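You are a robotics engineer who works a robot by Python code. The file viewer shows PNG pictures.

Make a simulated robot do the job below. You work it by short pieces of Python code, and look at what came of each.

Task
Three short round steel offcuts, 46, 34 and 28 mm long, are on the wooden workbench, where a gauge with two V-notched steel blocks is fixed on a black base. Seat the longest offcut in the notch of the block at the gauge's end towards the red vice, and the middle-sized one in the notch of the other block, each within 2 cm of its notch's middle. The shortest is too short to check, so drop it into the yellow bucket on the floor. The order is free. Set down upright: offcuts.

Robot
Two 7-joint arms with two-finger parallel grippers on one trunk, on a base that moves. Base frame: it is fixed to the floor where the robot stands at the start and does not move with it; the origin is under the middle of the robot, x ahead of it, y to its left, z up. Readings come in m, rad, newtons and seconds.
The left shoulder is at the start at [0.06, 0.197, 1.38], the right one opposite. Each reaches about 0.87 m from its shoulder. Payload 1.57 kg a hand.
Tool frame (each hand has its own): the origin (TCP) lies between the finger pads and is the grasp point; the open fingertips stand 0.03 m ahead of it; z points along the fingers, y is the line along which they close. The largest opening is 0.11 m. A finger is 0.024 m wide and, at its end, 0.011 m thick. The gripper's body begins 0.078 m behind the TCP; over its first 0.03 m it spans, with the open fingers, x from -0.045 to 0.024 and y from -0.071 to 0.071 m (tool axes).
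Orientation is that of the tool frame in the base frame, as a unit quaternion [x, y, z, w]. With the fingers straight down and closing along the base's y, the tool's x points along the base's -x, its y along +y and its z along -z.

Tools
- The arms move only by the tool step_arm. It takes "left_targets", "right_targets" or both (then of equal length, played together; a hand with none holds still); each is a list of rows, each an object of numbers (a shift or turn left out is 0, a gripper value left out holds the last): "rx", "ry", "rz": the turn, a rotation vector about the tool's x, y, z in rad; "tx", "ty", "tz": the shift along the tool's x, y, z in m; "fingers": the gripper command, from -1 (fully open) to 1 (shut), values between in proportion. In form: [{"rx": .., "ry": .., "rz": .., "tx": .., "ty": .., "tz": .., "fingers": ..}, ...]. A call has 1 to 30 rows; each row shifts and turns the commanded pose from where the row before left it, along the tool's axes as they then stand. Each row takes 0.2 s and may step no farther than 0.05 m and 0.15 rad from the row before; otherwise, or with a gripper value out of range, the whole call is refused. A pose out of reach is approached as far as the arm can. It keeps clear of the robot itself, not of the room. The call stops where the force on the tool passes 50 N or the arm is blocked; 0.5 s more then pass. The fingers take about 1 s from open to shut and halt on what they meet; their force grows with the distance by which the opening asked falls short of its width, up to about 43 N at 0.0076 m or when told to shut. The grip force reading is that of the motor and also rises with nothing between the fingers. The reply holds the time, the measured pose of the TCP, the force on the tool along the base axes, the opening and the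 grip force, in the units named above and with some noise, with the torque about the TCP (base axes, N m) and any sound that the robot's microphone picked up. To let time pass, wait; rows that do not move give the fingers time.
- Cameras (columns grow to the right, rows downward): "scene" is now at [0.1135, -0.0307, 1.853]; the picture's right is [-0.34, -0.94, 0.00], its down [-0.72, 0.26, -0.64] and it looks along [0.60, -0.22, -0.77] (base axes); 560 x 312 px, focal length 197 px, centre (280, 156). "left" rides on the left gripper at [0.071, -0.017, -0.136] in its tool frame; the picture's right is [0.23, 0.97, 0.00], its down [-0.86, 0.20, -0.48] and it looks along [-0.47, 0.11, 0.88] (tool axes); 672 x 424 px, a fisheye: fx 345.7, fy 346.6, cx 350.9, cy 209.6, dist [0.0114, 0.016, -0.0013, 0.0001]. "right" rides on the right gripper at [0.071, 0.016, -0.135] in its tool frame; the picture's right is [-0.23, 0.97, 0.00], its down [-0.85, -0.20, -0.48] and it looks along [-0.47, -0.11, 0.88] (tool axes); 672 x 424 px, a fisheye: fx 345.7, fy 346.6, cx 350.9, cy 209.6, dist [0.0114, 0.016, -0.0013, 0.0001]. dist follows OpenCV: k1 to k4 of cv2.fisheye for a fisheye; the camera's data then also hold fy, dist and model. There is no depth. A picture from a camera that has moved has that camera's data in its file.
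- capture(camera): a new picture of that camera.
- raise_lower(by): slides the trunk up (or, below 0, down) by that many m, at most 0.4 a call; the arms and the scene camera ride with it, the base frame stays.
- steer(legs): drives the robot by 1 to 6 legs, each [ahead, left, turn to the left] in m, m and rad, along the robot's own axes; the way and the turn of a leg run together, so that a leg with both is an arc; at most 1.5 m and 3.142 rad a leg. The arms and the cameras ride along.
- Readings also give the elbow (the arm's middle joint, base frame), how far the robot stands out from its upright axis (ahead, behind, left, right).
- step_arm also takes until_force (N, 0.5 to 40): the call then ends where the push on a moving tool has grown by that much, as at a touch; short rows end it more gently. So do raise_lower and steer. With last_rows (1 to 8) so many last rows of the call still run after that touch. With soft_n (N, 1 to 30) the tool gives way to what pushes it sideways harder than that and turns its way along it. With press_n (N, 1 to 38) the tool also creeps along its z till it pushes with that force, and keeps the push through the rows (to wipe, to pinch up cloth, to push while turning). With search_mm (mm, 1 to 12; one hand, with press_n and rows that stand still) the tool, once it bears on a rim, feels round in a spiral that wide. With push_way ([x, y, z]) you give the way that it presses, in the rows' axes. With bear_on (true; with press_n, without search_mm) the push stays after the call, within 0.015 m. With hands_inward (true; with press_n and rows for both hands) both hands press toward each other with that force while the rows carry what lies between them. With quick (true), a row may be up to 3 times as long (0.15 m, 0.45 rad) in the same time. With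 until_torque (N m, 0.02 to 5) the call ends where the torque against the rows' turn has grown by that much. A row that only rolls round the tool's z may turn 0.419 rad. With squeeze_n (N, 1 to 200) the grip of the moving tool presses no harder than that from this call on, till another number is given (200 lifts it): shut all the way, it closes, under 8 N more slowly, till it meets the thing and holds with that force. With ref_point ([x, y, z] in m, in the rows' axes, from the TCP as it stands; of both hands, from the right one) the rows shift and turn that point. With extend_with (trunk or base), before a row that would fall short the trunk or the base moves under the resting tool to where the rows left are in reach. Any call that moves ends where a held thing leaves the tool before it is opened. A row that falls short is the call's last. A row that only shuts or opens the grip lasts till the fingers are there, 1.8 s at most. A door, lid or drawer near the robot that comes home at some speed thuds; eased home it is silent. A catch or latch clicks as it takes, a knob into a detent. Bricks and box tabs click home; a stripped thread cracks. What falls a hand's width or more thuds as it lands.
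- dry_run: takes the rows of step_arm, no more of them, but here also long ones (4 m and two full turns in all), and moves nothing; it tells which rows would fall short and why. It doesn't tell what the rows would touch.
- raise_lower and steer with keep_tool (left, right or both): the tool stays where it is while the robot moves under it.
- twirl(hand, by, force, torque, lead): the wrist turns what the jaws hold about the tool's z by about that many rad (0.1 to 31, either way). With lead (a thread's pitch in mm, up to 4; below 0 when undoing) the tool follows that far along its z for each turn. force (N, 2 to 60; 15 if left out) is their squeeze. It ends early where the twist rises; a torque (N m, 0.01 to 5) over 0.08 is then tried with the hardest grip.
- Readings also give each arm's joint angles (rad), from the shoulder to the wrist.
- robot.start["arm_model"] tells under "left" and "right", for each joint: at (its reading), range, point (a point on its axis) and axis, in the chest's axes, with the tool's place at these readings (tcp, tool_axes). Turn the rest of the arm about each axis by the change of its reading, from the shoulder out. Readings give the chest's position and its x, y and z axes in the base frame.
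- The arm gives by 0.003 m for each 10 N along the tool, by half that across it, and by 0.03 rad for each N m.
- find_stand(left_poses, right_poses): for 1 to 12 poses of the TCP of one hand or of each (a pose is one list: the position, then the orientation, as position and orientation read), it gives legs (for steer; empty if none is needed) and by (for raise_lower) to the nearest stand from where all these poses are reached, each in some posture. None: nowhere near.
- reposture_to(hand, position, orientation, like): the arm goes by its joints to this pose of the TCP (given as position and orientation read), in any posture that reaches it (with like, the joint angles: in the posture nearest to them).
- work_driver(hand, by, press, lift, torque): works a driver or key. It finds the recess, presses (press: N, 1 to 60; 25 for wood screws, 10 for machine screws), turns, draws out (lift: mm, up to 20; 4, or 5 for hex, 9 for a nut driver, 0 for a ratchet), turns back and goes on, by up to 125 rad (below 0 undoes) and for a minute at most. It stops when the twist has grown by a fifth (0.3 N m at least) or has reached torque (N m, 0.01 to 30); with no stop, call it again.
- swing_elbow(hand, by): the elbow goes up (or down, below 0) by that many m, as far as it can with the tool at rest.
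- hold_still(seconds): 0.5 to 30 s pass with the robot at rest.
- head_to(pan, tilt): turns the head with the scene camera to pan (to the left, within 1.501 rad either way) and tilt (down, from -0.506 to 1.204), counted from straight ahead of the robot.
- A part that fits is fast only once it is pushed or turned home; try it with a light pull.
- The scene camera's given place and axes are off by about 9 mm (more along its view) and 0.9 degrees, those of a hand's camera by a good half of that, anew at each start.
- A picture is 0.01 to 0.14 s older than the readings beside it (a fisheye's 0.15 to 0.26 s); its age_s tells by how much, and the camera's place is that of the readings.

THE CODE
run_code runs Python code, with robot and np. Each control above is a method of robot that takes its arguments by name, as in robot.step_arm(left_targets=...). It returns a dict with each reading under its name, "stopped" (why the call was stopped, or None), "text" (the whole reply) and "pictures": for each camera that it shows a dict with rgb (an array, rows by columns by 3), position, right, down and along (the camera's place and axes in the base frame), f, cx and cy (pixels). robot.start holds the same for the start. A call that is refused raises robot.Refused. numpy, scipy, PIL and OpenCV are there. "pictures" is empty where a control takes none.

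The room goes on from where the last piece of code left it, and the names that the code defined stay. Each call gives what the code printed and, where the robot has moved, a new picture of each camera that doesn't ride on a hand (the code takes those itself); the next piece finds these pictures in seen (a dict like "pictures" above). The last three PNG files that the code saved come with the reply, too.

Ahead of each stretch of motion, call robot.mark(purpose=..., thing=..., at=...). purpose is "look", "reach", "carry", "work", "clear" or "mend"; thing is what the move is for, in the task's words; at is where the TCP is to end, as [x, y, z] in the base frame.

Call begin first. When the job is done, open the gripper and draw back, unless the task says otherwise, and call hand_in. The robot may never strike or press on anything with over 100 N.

Request:
begin()

```text
The code runs in /workdir/runs/start0.
clock: 0.0
left_position: [0.5148, 0.0666, 1.2301]
left_orientation: [0.001, 1.0, 0.0, 0.001]
left_contact_force: [-0.3, -0.2, -0.3]
left_wrist_torque: [0.0, 0.01, -0.01]
left_finger_gap: 0.1097
left_grip_force: 0.0
left_joint angles: [-0.199, 0.572, 0.11, 1.613, -0.073, 0.96, 0.335]
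left_elbow: [0.2539, 0.1541, 1.623]
right_position: [0.337, -0.3002, 1.2655]
right_orientation: [0.0, 1.0, 0.0, -0.002]
right_contact_force: [0.5, -0.3, -0.8]
right_wrist_torque: [-0.01, 0.02, 0.01]
right_finger_gap: 0.11
right_grip_force: 0.1
right_joint angles: [-0.068, 0.01, -0.428, 2.293, 0.005, 0.838, -0.363]
right_elbow: [0.0989, -0.2082, 1.6882]
trunk travel left (down, up): [-0.875, 0.115]
robot x, y, heading: [-0.0006, 0.0002, 0.002]
stands out: [0.566, 0.29, 0.275, 0.371]
chest position: [0.0021, -0.0008, 1.3793]
chest axes: [[1.0, 0.0, -0.0019], [0.0, 1.0, 0.0007], [0.0019, -0.0007, 1.0]]
head pan, tilt: [-0.351, 0.873]
at 0 s; pictures: scene
```

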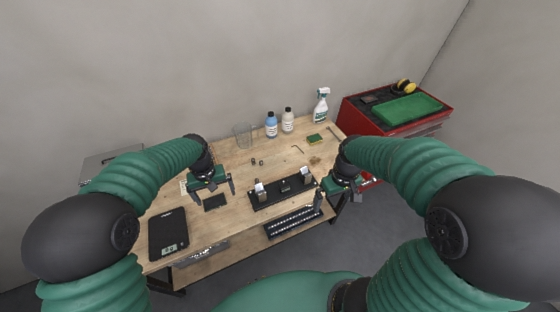

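```python
from PIL import Image
import cv2, json
print(robot.start.keys())
def save(p,name,scale=2,crop=None):
    im=Image.fromarray(p['rgb'])
    if crop: im=im.crop(crop)
    im=im.resize((int(im.width*scale),int(im.height*scale)),Image.LANCZOS); im.save(name)
s=robot.start['pictures']['scene']
print({k:v for k,v in s.items() if k!='rgb'})
save(s,'s0.png',3)
L=robot.capture(camera='left'); R=robot.capture(camera='right')
print(L.keys())
l0=L['pictures']['left']; r0=R['pictures']['right']
print({k:v for k,v in l0.items() if k!='rgb'})
print({k:v for k,v in r0.items() if k!='rgb'})
save(l0,'l0.png',2); save(r0,'r0.png',2)
```

```text
dict_keys(['stopped', 'text', 'clock', 'left_position', 'left_orientation', 'left_contact_force', 'left_wrist_torque', 'left_finger_gap', 'left_grip_force', 'left_joint angles', 'left_elbow', 'right_position', 'right_orientation', 'right_contact_force', 'right_wrist_torque', 'right_finger_gap', 'right_grip_force', 'right_joint angles', 'right_elbow', 'trunk travel left (down, up)', 'robot x, y, heading', 'stands out', 'chest position', 'chest axes', 'head pan, tilt', 'pictures', 'arm_model'])
{'position': array([ 0.1135, -0.0307,  1.853 ]), 'right': array([-0.3444, -0.9388,  0.    ]), 'down': array([-0.7207,  0.2644, -0.6409]), 'along': array([ 0.6017, -0.2207, -0.7677]), 'f': 196.9, 'cx': 280.0, 'cy': 156.0, 'age_s': 0.039}
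dict_keys(['stopped', 'text', 'taken', 'pictures'])
{'position': array([0.444 , 0.0489, 1.3637]), 'right': array([-0.2265,  0.974 ,  0.0013]), 'down': array([0.8552, 0.1982, 0.4789]), 'along': array([ 0.4661,  0.1095, -0.8779]), 'f': 345.7, 'cx': 350.9, 'cy': 209.6, 'fy': 346.6, 'dist': array([ 0.0114,  0.016 , -0.0013,  0.0001]), 'model': 'fisheye', 'age_s': 0.254}
{'position': array([ 0.265 , -0.2843,  1.4005]), 'right': array([2.270e-01, 9.739e-01, 4.000e-04]), 'down': array([ 0.8558, -0.1997,  0.4772]), 'along': array([ 0.4648, -0.108 , -0.8787]), 'f': 345.7, 'cx': 350.9, 'cy': 209.6, 'fy': 346.6, 'dist': array([ 0.0114,  0.016 , -0.0013,  0.0001]), 'model': 'fisheye', 'age_s': 0.18}
at 0 s; pictures: s0.png, l0.png, r0.png
```

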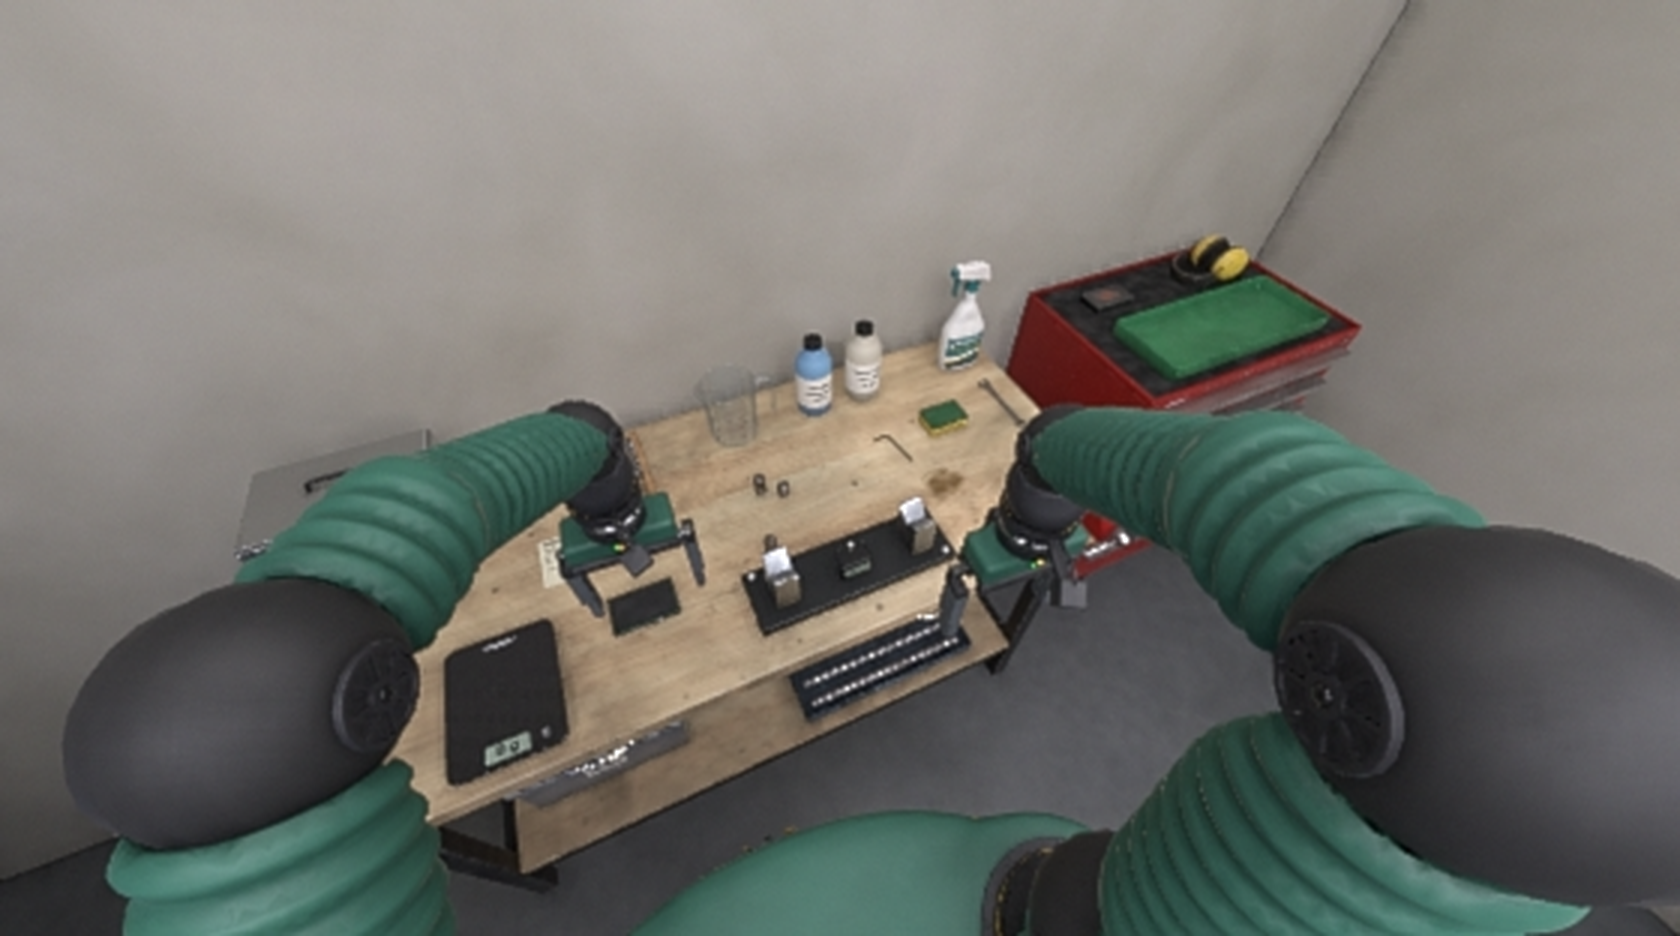

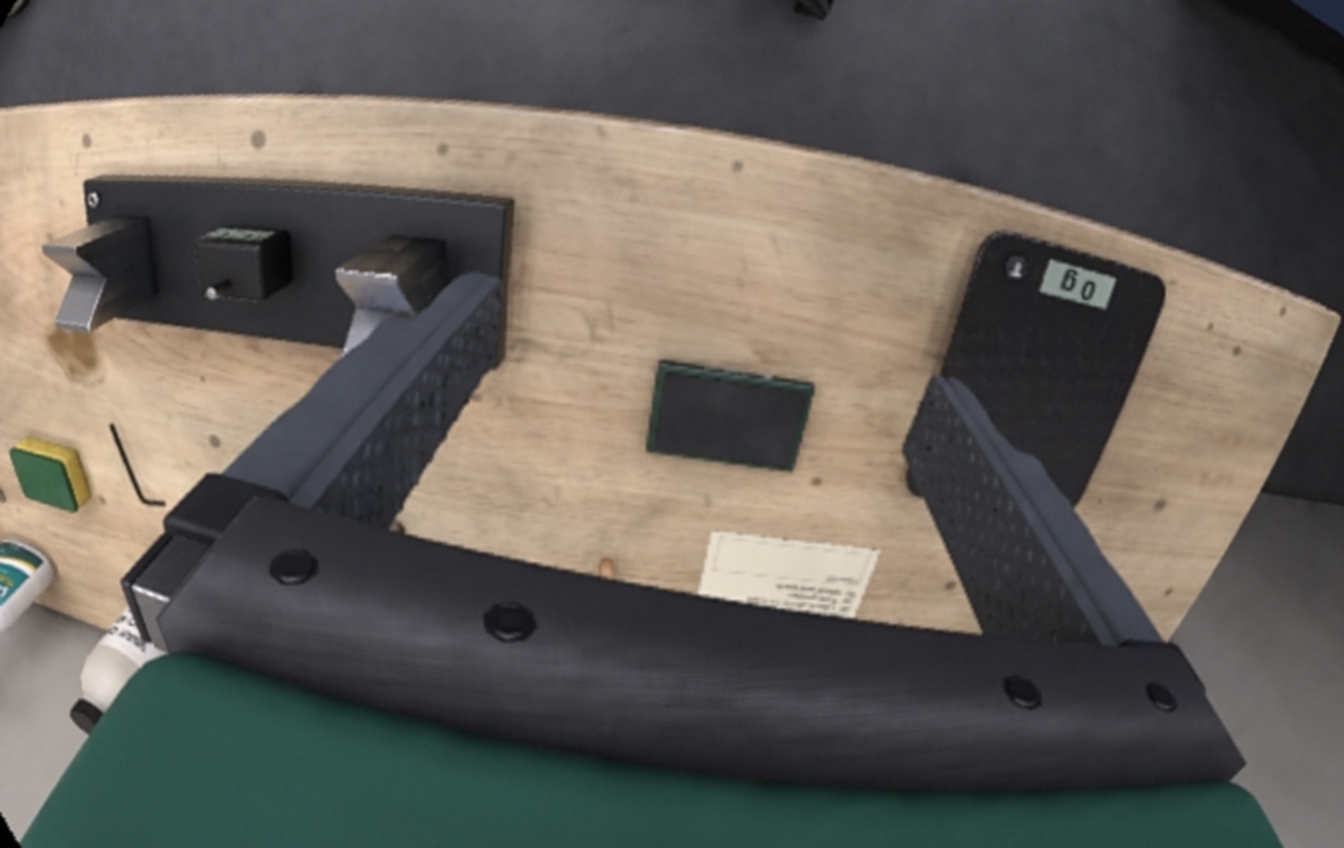

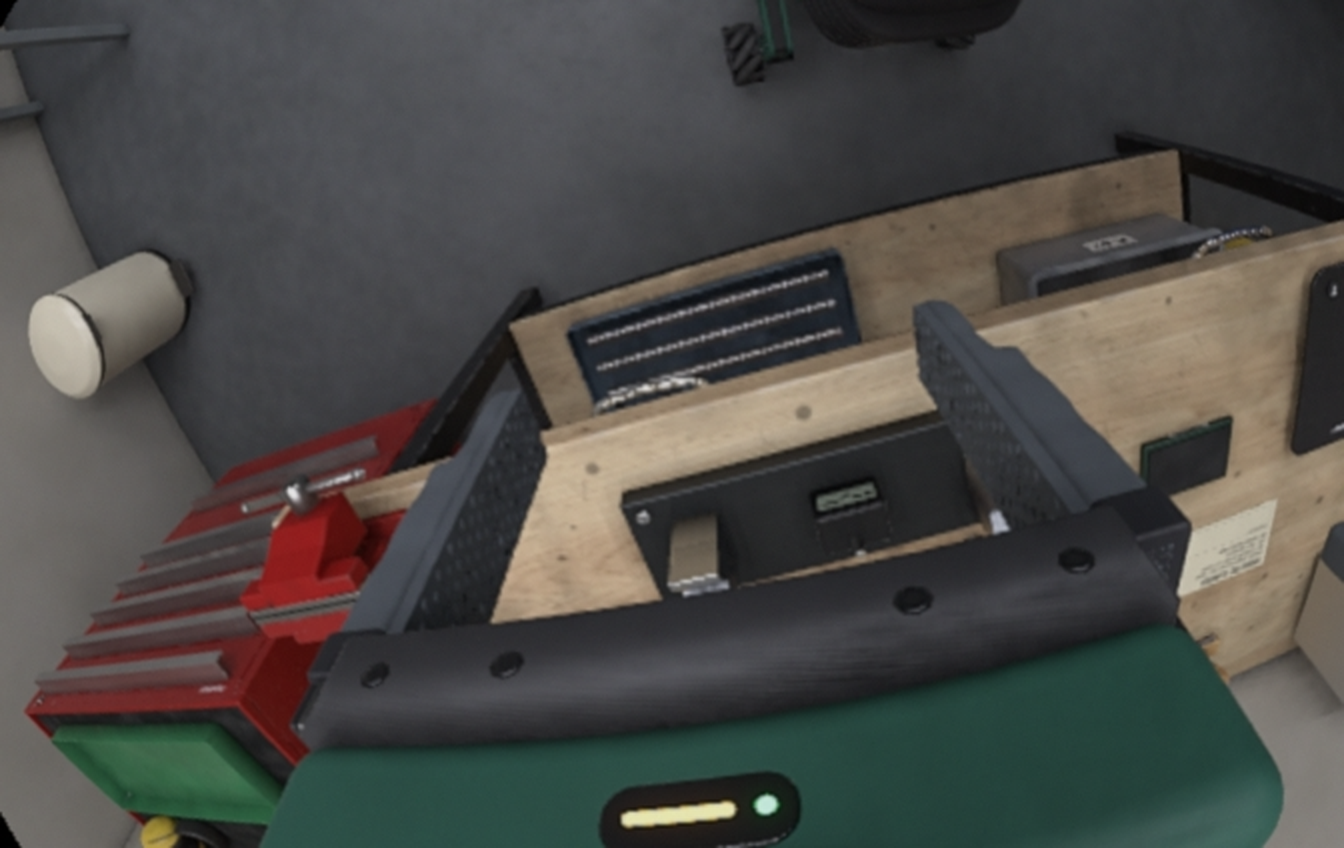

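```python
from scipy.spatial.transform import Rotation as Rot
from scipy.optimize import least_squares
def ray(p,u,v):
    if p.get('model')=='fisheye':
        x=(u-p['cx'])/p['f']; y=(v-p['cy'])/p['fy']; td=np.hypot(x,y); k=p['dist']; t=td
        for _ in range(20):
            t=td/(1+k[0]*t**2+k[1]*t**4+k[2]*t**6+k[3]*t**8)
        s=np.sin(t)/max(td,1e-9); d=np.array([x*s,y*s,np.cos(t)])
    else:
        d=np.array([(u-p['cx'])/p['f'],(v-p['cy'])/p['f'],1.0])
    w=d[0]*np.array(p['right'])+d[1]*np.array(p['down'])+d[2]*np.array(p['along'])
    return w/np.linalg.norm(w)
def proj(p,X):
    X=np.asarray(X,float); d=X-np.array(p['position']); x=d@p['right']; y=d@p['down']; z=d@p['along']
    if p.get('model')=='fisheye':
        r=np.hypot(x,y); t=np.arctan2(r,z); k=p['dist']; td=t*(1+k[0]*t**2+k[1]*t**4+k[2]*t**6+k[3]*t**8)
        return np.stack([p['cx']+p['f']*td*x/np.maximum(r,1e-9),p['cy']+p['fy']*td*y/np.maximum(r,1e-9)],-1)
    return np.stack([p['cx']+p['f']*x/z,p['cy']+p['f']*y/z],-1)
def onz(p,u,v,z):
    d=ray(p,u,v); o=np.array(p['position']); return o+d*(z-o[2])/d[2]
def tri(obs):
    A=np.zeros((3,3)); b=np.zeros(3)
    for p,u,v in obs:
        d=ray(p,u,v); M=np.eye(3)-np.outer(d,d); A+=M; b+=M@np.array(p['position'])
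    X=np.linalg.solve(A,b)
    return X,[np.round(proj(p,X)-[u,v],1) for p,u,v in obs]
def stack(cam,n=8):
    ps=[robot.capture(camera=cam)['pictures'][cam] for _ in range(n)]
    p=dict(ps[-1]); p['rgb']=np.clip(np.mean([q['rgb'].astype(float) for q in ps],0)+.5,0,255).astype(np.uint8)
    for k in ['position','right','down','along']: p[k]=np.mean([q[k] for q in ps],0)
    return p
s0=stack('scene'); l0=stack('left'); r0=stack('right')
save(s0,'a.png',12,(235,145,335,220))
save(l0,'b.png',5,(0,70,280,200))
save(r0,'c.png',5,(290,190,530,320))
```

```text
at 0 s; pictures: a.png, b.png, c.png
```

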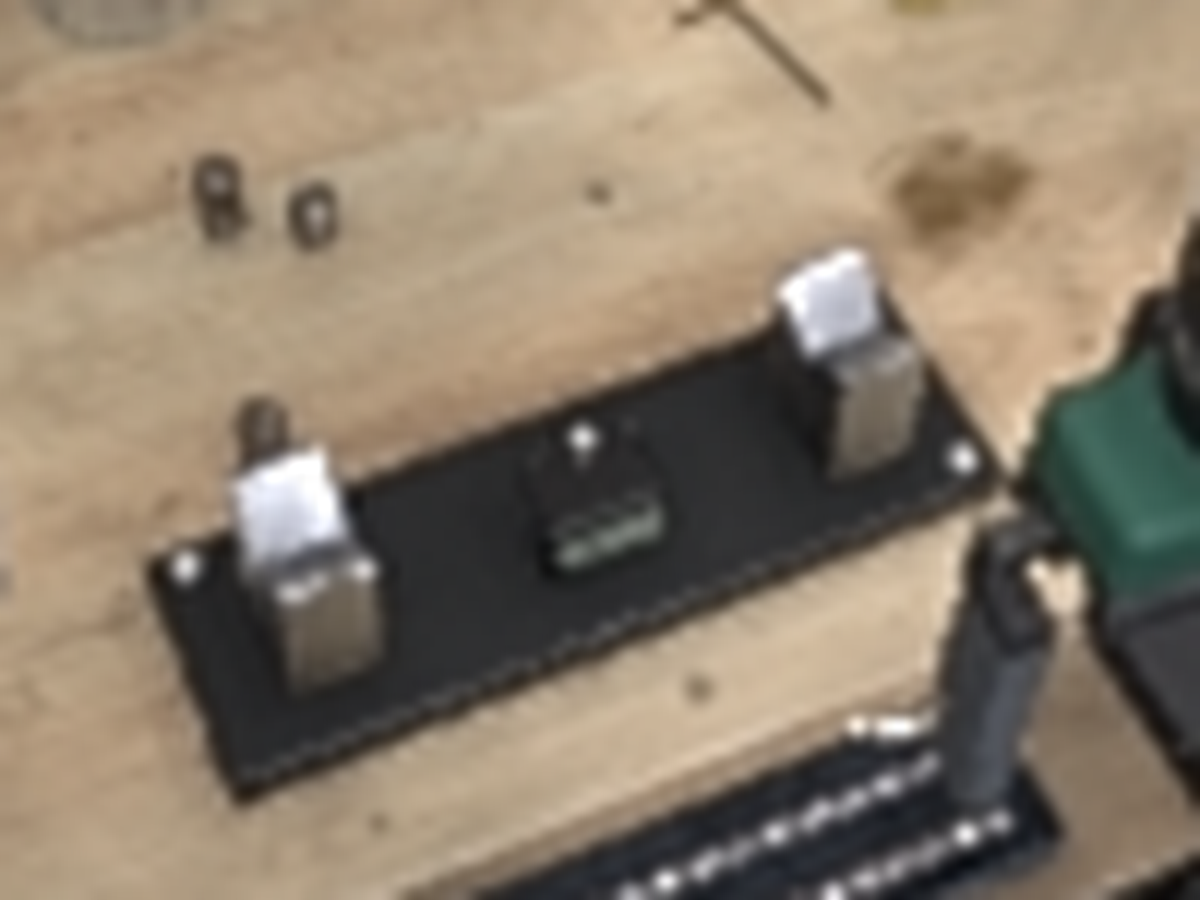

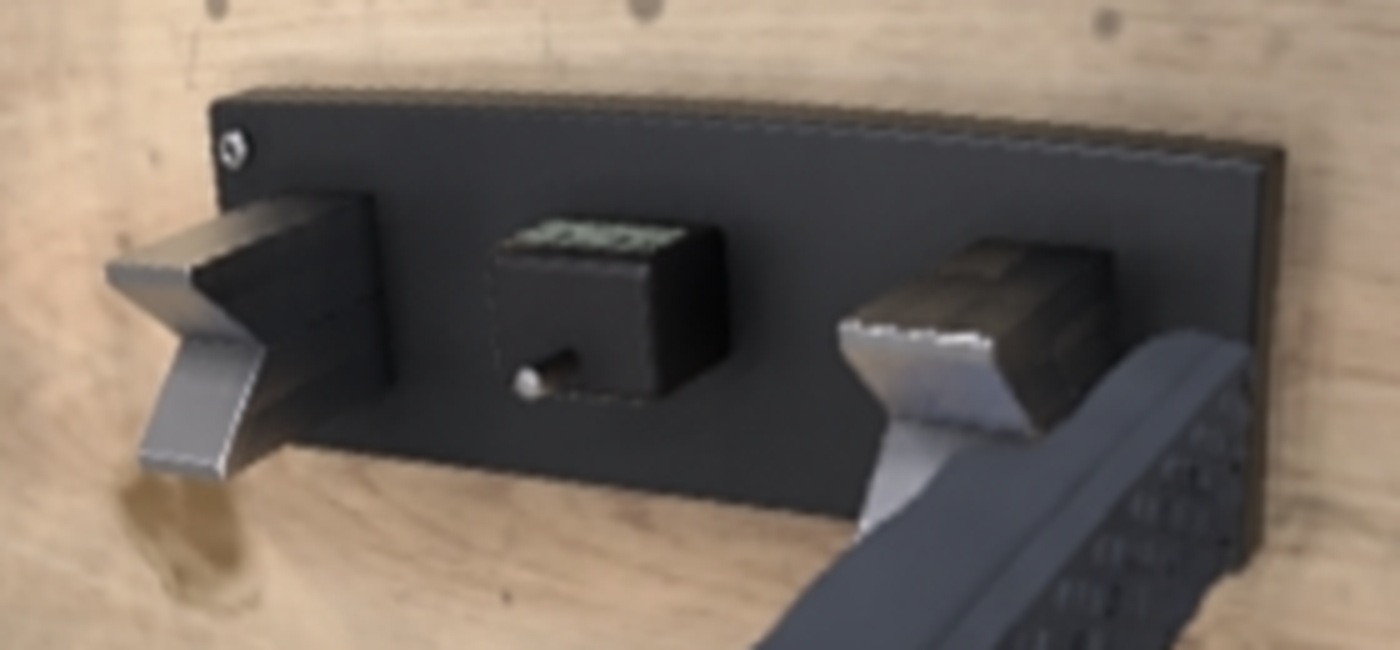

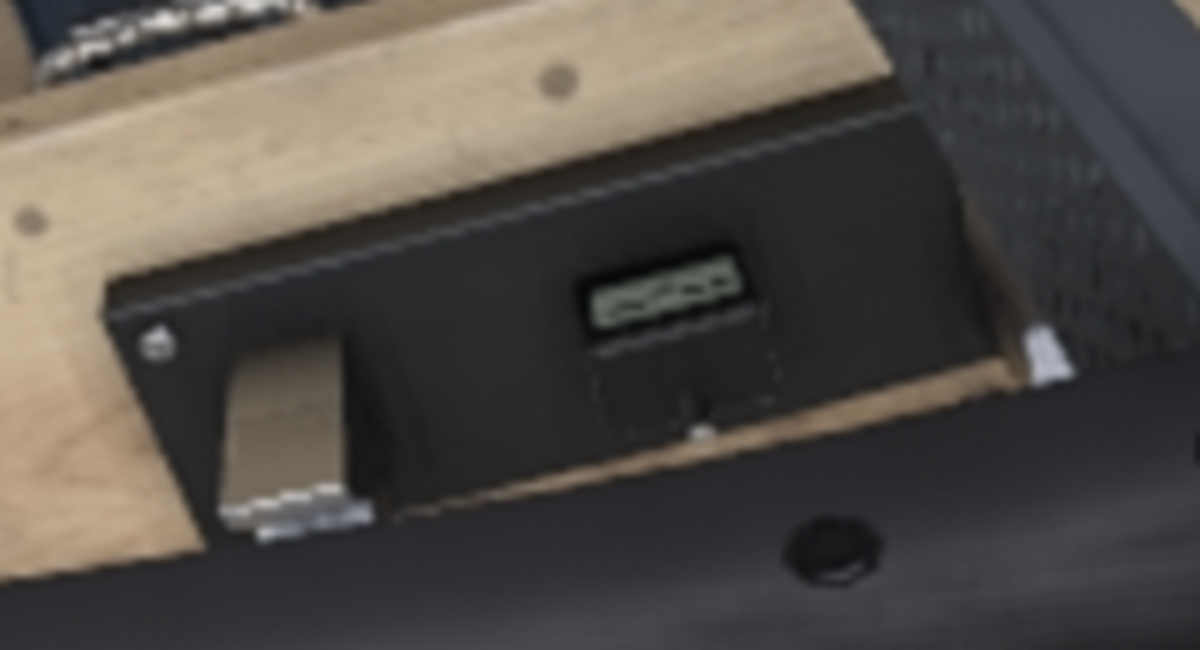

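```python
np.set_printoptions(precision=4,suppress=True)
S=lambda x,y:(s0,235+x/12,145+y/12)
Lp=lambda x,y:(l0,x/5,70+y/5)
Rp=lambda x,y:(r0,290+x/5,190+y/5)
for n,o in dict(knot1=[S(698,688),Lp(645,2),Rp(558,81)],knot2=[Lp(217,3),Rp(31,221)],knot3=[S(378,822),Lp(1106,22)],
  screw=[S(962,458),Lp(233,148),Rp(157,343)],tip=[S(583,437),Lp(528,381),Rp(702,433)],
  knot4=[S(598,192),(l0,107.3,220.6)],
  Rb_front_r=[S(915,345),Lp(108,268),Rp(222,513)],Rb_front_l=[S(840,378),Lp(192,268),Rp(345,487)],
  Rb_back_r=[S(860,250),Lp(140,463)],Rb_back_l=[S(778,288),Lp(224,474)],
  Rb_v_r=[S(882,325),Lp(183,340)],Rb_v_l=[S(808,358),Lp(265,347)],
  Lb_front_r=[S(375,567),Lp(840,328)],Lb_front_l=[S(280,598),Lp(992,340)],
  Lb_v_r=[S(350,538),Lp(890,422)],Lb_v_l=[S(252,573),Lp(1035,434)],
  ).items():
    print(n,*tri(o))
```

```text
knot1 [ 0.5367 -0.2612  0.9059] [array([ 0.3, -0.4]), array([0. , 0.7]), array([ 0.9, -1.6])]
knot2 [ 0.5476 -0.4447  0.9107] [array([-0.5,  0.7]), array([ 0.1, -0.8])]
knot3 [ 0.5236 -0.1092  0.9102] [array([ 0. , -0.1]), array([ 0.4, -0.3])]
screw [ 0.5861 -0.4082  0.9389] [array([ 0.1, -0.4]), array([ 0. , -0.1]), array([ 0.6, -1.1])]
tip [ 0.6214 -0.2393  0.994 ] [array([ 0.5, -0.2]), array([0.6, 0.4]), array([ 1.2, -0.7])]
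knot4 [ 0.7994 -0.3133  0.9186] [array([-0. , -0.1]), array([ 0. , -0.3])]
Rb_front_r [ 0.6009 -0.3849  1.0153] [array([0.7, 0.1]), array([0.5, 0.7]), array([1.8, 0.2])]
Rb_front_l [ 0.5971 -0.347   1.0156] [array([ 0.6, -0. ]), array([0.2, 1. ]), array([ 1.5, -0.6])]
Rb_back_r [ 0.6569 -0.3805  1.0176] [array([-0.1, -0.2]), array([ 0.2, -0.7])]
Rb_back_l [ 0.6503 -0.3373  1.0207] [array([-0.1, -0.5]), array([ 0.5, -1.8])]
Rb_v_r [ 0.6297 -0.3818  0.9928] [array([0. , 0.2]), array([-0.2,  0.5])]
Rb_v_l [ 0.6262 -0.3442  0.9924] [array([-0., -0.]), array([ 0. , -0.1])]
Lb_front_r [ 0.583  -0.1323  1.0121] [array([ 0. , -0.3]), array([ 0.6, -1. ])]
Lb_front_l [ 0.5786 -0.0917  1.0172] [array([-0., -0.]), array([ 0. , -0.1])]
Lb_v_r [ 0.6141 -0.1297  0.9877] [array([-0. , -0.4]), array([ 0.8, -1.5])]
Lb_v_l [ 0.6057 -0.0861  0.9983] [array([ 0. , -0.3]), array([ 0.7, -1.2])]
at 0 s; pictures: none, as the robot has not moved
```

```python
for n,(x,y) in dict(Abase=(222,222),Bbase=(316,228),Ctop=(262,418),Atop=(215,178),Btop=(312,203)).items():
    print(n,onz(*S(x,y),0.912),onz(*S(x,y),0.912+.034),onz(*S(x,y),0.912+.046))
s0=stack('scene',16)
save(s0,'a.png',24,(243,150,273,190))
save(s0,'b.png',5,(120,220,380,312))
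save(r0,'c.png',4,(340,0,672,200))
```

```text
Abase [ 0.8507 -0.1308  0.912 ] [ 0.8241 -0.1272  0.946 ] [ 0.8147 -0.1259  0.958 ]
Bbase [ 0.8308 -0.1741  0.912 ] [ 0.8049 -0.1689  0.946 ] [ 0.7958 -0.1671  0.958 ]
Ctop [ 0.7313 -0.1178  0.912 ] [ 0.709  -0.1147  0.946 ] [ 0.7011 -0.1135  0.958 ]
Atop [ 0.8794 -0.1349  0.912 ] [ 0.8518 -0.1312  0.946 ] [ 0.842  -0.1298  0.958 ]
Btop [ 0.8468 -0.1768  0.912 ] [ 0.8203 -0.1715  0.946 ] [ 0.811  -0.1696  0.958 ]
at 0 s; pictures: a.png, b.png, c.png
```

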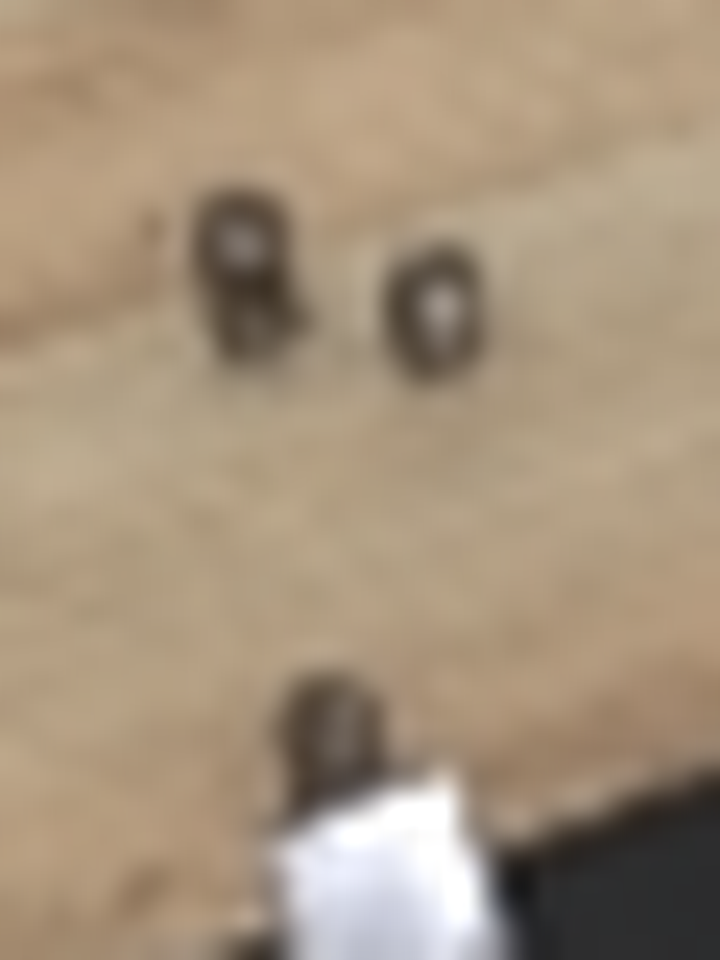

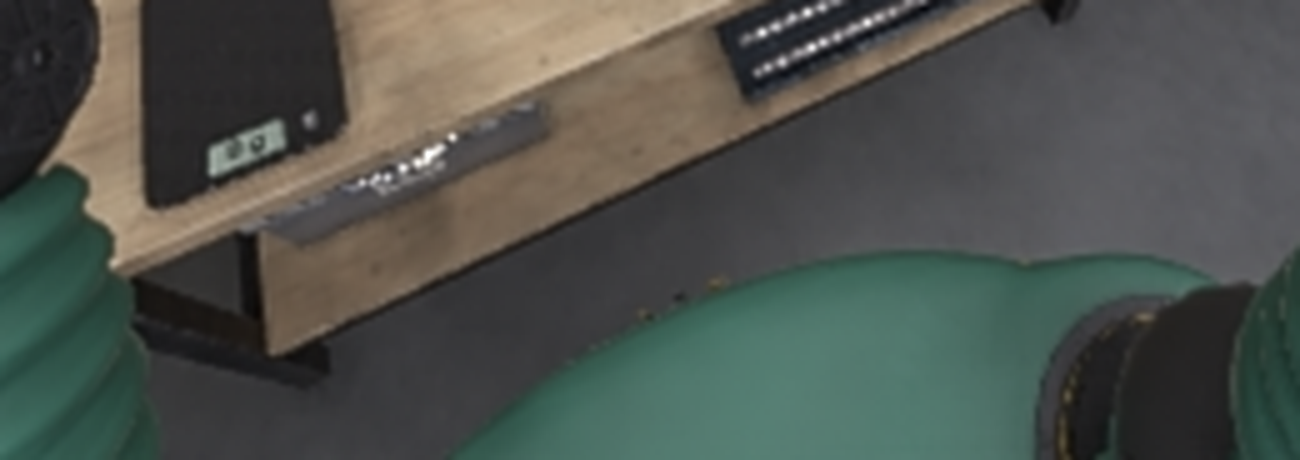

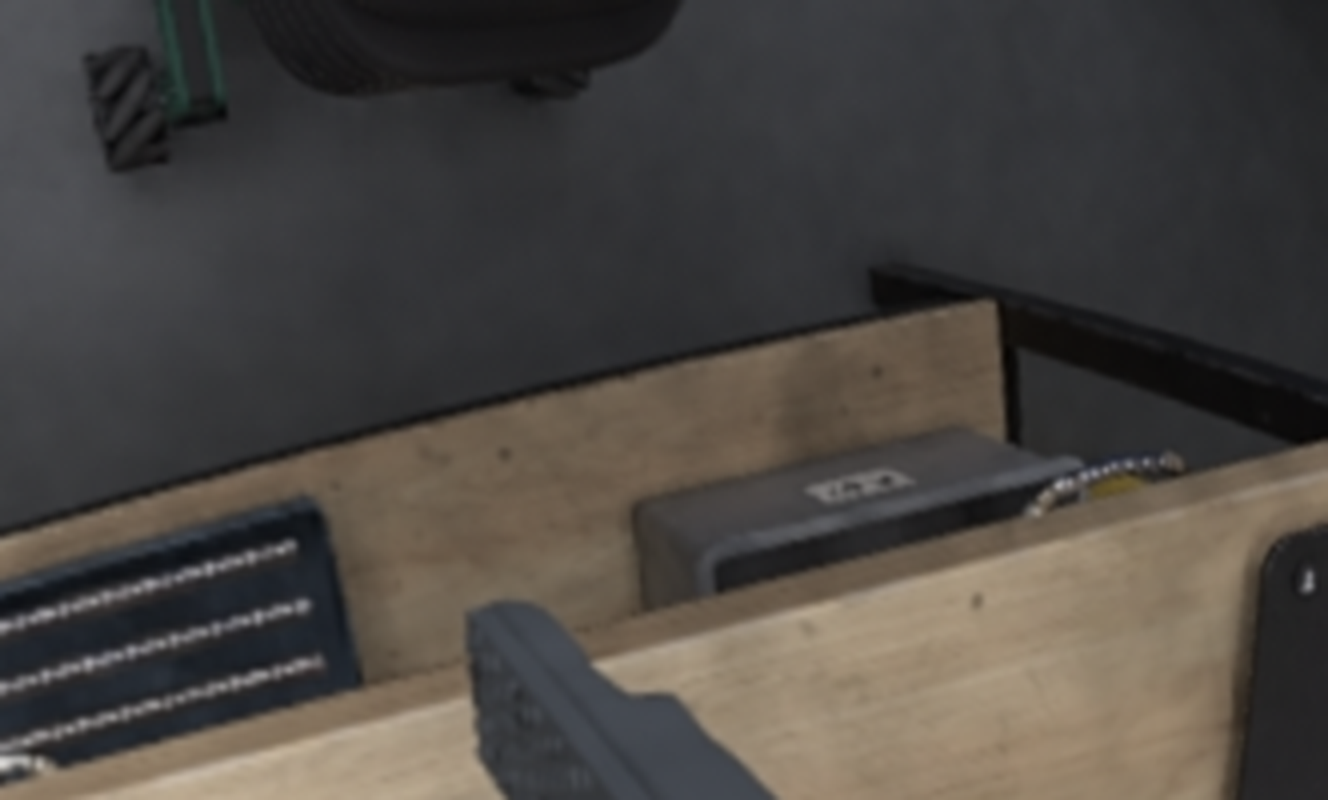

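```python
robot.mark(purpose='look',thing='yellow bucket',at=list(robot.start['left_position']))
r=robot.head_to(pan=1.35,tilt=0.7)
print(r['text'])
s1=stack('scene',4); save(s1,'a.png',3)
```

```text
clock: 2.1
left_position: [0.515, 0.0668, 1.2302]
left_orientation: [0.001, 1.0, 0.001, 0.0]
left_contact_force: [0.1, 0.3, 0.8]
left_wrist_torque: [0.01, -0.01, -0.01]
left_finger_gap: 0.1097
left_grip_force: 0.1
left_joint angles: [-0.201, 0.574, 0.11, 1.609, -0.073, 0.962, 0.335]
left_elbow: [0.254, 0.1569, 1.6222]
right_position: [0.3373, -0.3001, 1.2654]
right_orientation: [0.0, 1.0, 0.001, -0.002]
right_contact_force: [-0.2, -1.2, -0.4]
right_wrist_torque: [0.01, -0.01, 0.02]
right_finger_gap: 0.11
right_grip_force: 0.0
right_joint angles: [-0.068, 0.012, -0.428, 2.292, 0.007, 0.84, -0.363]
right_elbow: [0.0945, -0.2053, 1.6877]
trunk travel left (down, up): [-0.875, 0.115]
robot x, y, heading: [-0.0006, 0.0002, 0.002]
stands out: [0.567, 0.29, 0.275, 0.371]
chest position: [0.0022, -0.0007, 1.3793]
chest axes: [[1.0, 0.0, -0.0019], [0.0, 1.0, 0.0007], [0.0019, -0.0007, 1.0]]
head pan, tilt: [1.349, 0.7]
at 2 s; pictures: scene, a.png
```

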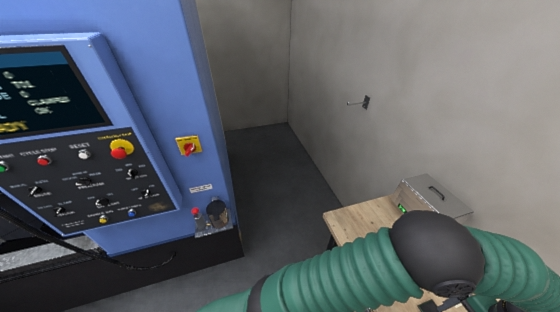

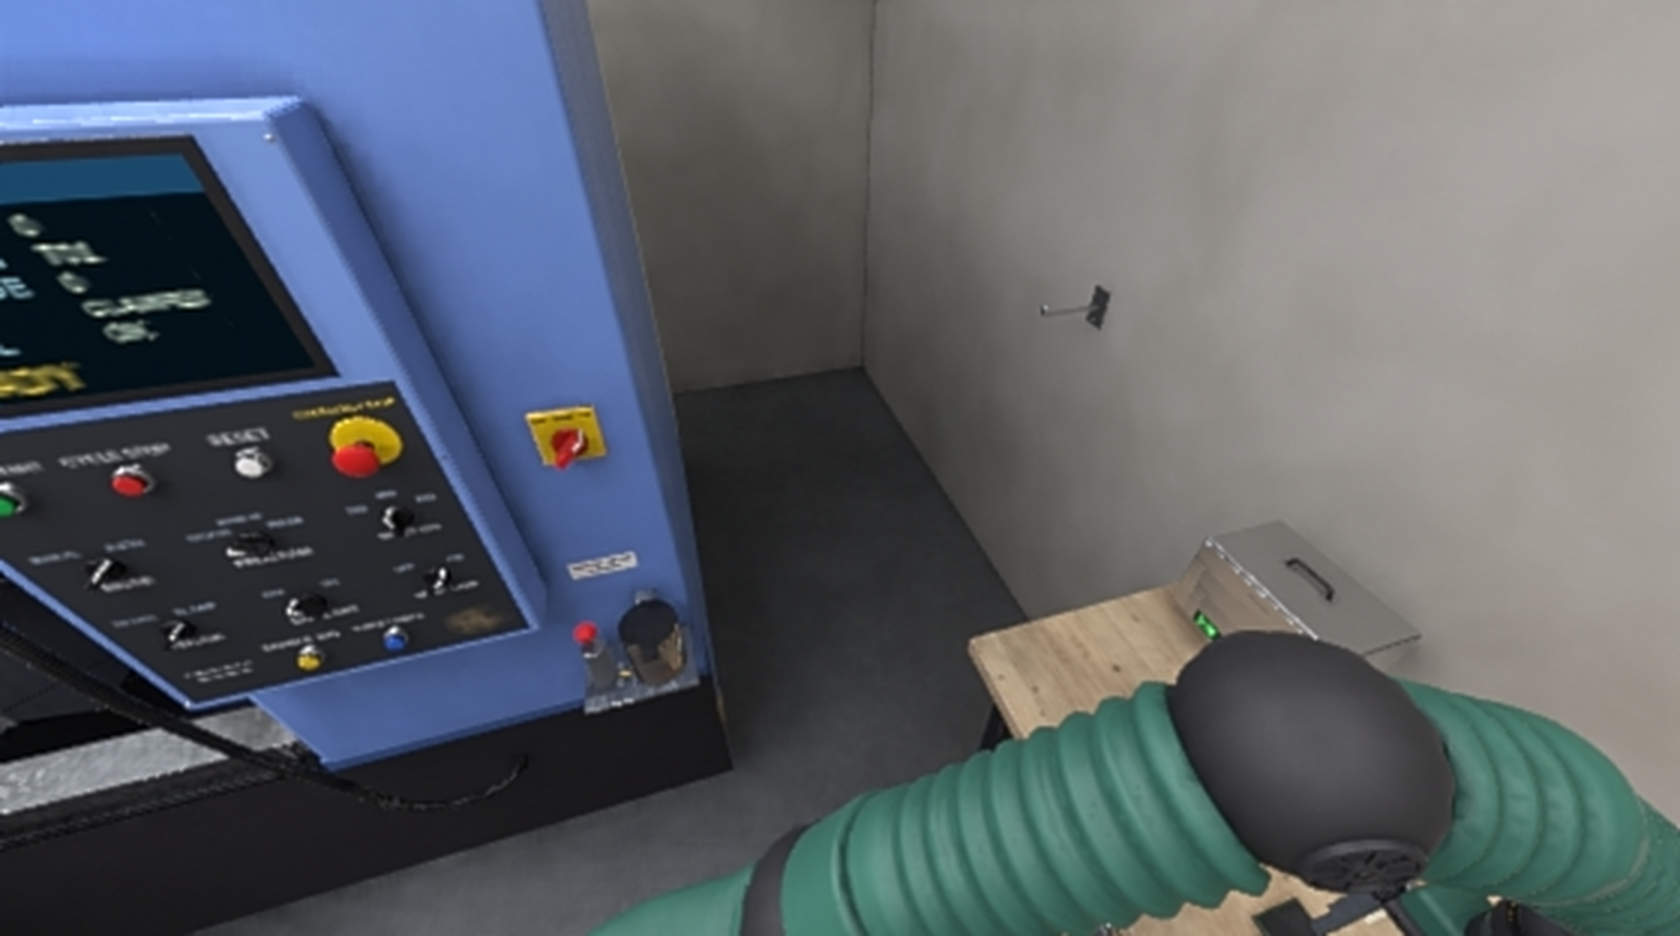

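```python
robot.mark(purpose='look',thing='yellow bucket',at=list(robot.start['left_position']))
r=robot.head_to(pan=-1.5,tilt=0.65)
s2=stack('scene',4); save(s2,'a.png',3)
print({k:v for k,v in s2.items() if k!='rgb'})
```

```text
{'position': array([ 0.0405, -0.0982,  1.8735]), 'right': array([-0.9974, -0.0724,  0.0018]), 'down': array([-0.0453,  0.6034, -0.7961]), 'along': array([ 0.0565, -0.7941, -0.6051]), 'f': 196.9, 'cx': 280.0, 'cy': 156.0, 'age_s': 0.045}
at 5 s; pictures: scene, a.png
```

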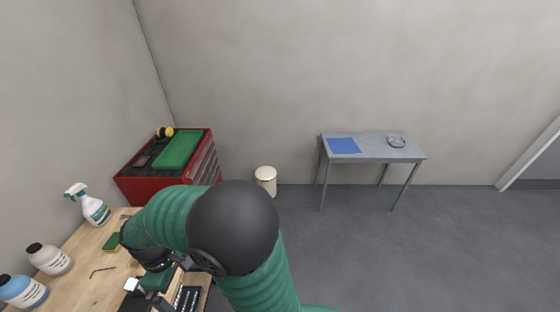

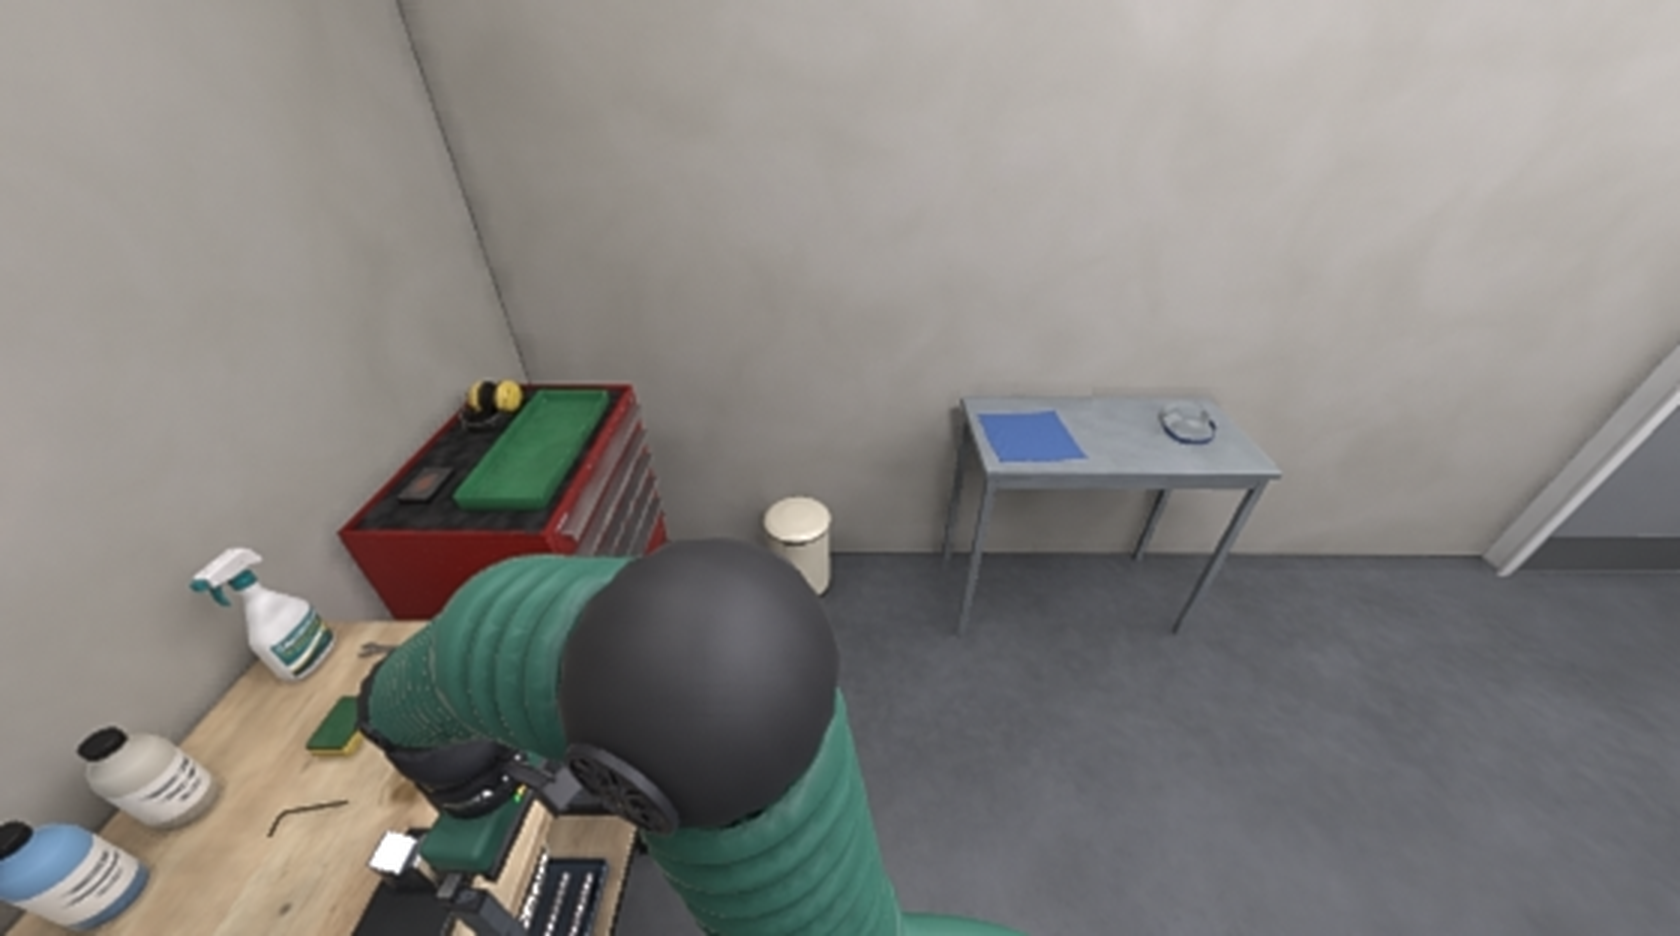

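```python
am=robot.start['arm_model']
print(json.dumps(am['right'],default=lambda o:o.tolist()))
qd=[0,1,0,0]
poses=[[0.847,-0.13,0.97]+qd,[0.847,-0.13,1.12]+qd,[0.628,-0.363,1.06]+qd,[0.61,-0.11,1.05]+qd,[0.709,-0.115,0.96]+qd,[0.827,-0.173,0.955]+qd]
print(robot.find_stand(right_poses=poses))
# bench edge and base
for uv in [(0,106),(300,95),(600,113),(900,163),(1338,315)]:
    print(onz(l0,uv[0]/2,uv[1]/2,0.912))
for uv in [(745,84),(955,47),(1120,135),(535,288)]:
    print('floor',onz(r0,uv[0]/2,uv[1]/2,0.03))
for uv in [(732,768),(200,935)]:
    print('machine',onz(s1,uv[0]/3,uv[1]/3,0.0))
```

```text
{"at": [-0.06877, 0.00977, -0.42726, 2.29336, 0.00611, 0.83846, -0.3625], "range": [[-2.25147, 2.25147], [-0.31416, 2.70526], [-2.56563, 2.56563], [0.03491, 2.56563], [-2.86234, 2.86234], [-2.00713, 2.00713], [-3.00197, 3.00197]], "point": [[0.0575, -0.1962, -0.0988], [0.0574, -0.1962, 0.0012], [0.0581, -0.196, 0.0944], [0.093, -0.2082, 0.3116], [0.1842, -0.2425, 0.2721], [0.3309, -0.2981, 0.1319], [0.3311, -0.2981, 0.0619]], "axis": [[0.0019, -0.0007, -1.0], [-0.0687, 0.9976, -0.0009], [0.0079, 0.0014, 1.0], [0.3509, 0.9364, -0.0041], [0.6972, -0.2642, -0.6665], [0.3547, 0.935, 0.0004], [0.0028, -0.0006, -1.0]], "slides": [false, false, false, false, false, false, false], "tcp": [0.3316, -0.2983, -0.1111], "tool_axes": [[-1.0, 0.0001, -0.0028], [0.0001, 1.0, -0.0006], [0.0028, -0.0006, -1.0]]}
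{'stopped': None, 'text': 'legs: [[0.225, 0.0, 0.0], [0.0, 0.0, 0.262]]\nby: -0.1', 'legs': [[0.225, 0.0, 0.0], [0.0, 0.0, 0.262]], 'by': -0.1, 'pictures': {}}
[ 0.5187 -0.5656  0.912 ]
[ 0.4985 -0.2231  0.912 ]
[ 0.4831 -0.0078  0.912 ]
[0.4678 0.1889 0.912 ]
[0.4427 0.6573 0.912 ]
floor [ 0.3038 -0.2084  0.03  ]
floor [0.2988 0.2161 0.03  ]
floor [0.5191 0.5797 0.03  ]
floor [ 0.6052 -0.7233  0.03  ]
machine [-0.0988  0.9365  0.    ]
machine [-1.45    0.8207  0.    ]
at 5 s; pictures: scene
```

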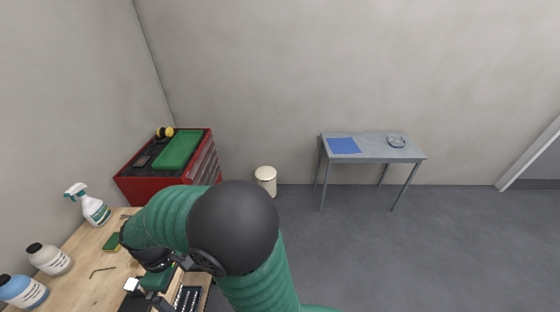

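```python
robot.mark(purpose='reach',thing='longest offcut',at=[0.497,-0.30,1.175])
robot.head_to(pan=-0.25,tilt=0.98)
r=robot.steer(legs=[[0.16,0,0]]); print(r['stopped'])
r=robot.raise_lower(by=-0.09); print(r['text'])
last=r
s3=stack('scene',12); l3=stack('left',6); r3=stack('right',6)
save(s3,'a.png',6,(190,90,390,230)); save(l3,'b.png',2); save(r3,'c.png',2)
```

```text
None
clock: 10.6
left_position: [0.6753, 0.0658, 1.1386]
left_orientation: [0.001, 1.0, 0.001, 0.0]
left_contact_force: [-0.5, -0.3, -0.2]
left_wrist_torque: [0.0, 0.0, -0.02]
left_finger_gap: 0.1097
left_grip_force: 0.1
left_joint angles: [-0.195, 0.574, 0.115, 1.609, -0.077, 0.963, 0.337]
left_elbow: [0.4154, 0.1521, 1.5338]
right_position: [0.4969, -0.3012, 1.1762]
right_orientation: [0.001, 1.0, 0.001, -0.002]
right_contact_force: [-0.2, -0.2, -0.5]
right_wrist_torque: [0.02, 0.01, 0.0]
right_finger_gap: 0.11
right_grip_force: 0.0
right_joint angles: [-0.065, 0.012, -0.422, 2.29, 0.007, 0.841, -0.363]
right_elbow: [0.2594, -0.2103, 1.5993]
trunk travel left (down, up): [-0.785, 0.205]
robot x, y, heading: [0.1599, 0.0024, -0.0]
stands out: [0.566, 0.31, 0.275, 0.371]
chest position: [0.1621, -0.001, 1.29]
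chest axes: [[1.0, -0.0011, -0.0016], [0.0011, 1.0, 0.0007], [0.0016, -0.0008, 1.0]]
head pan, tilt: [-0.248, 0.981]
at 11 s; pictures: scene, a.png, b.png, c.png
```

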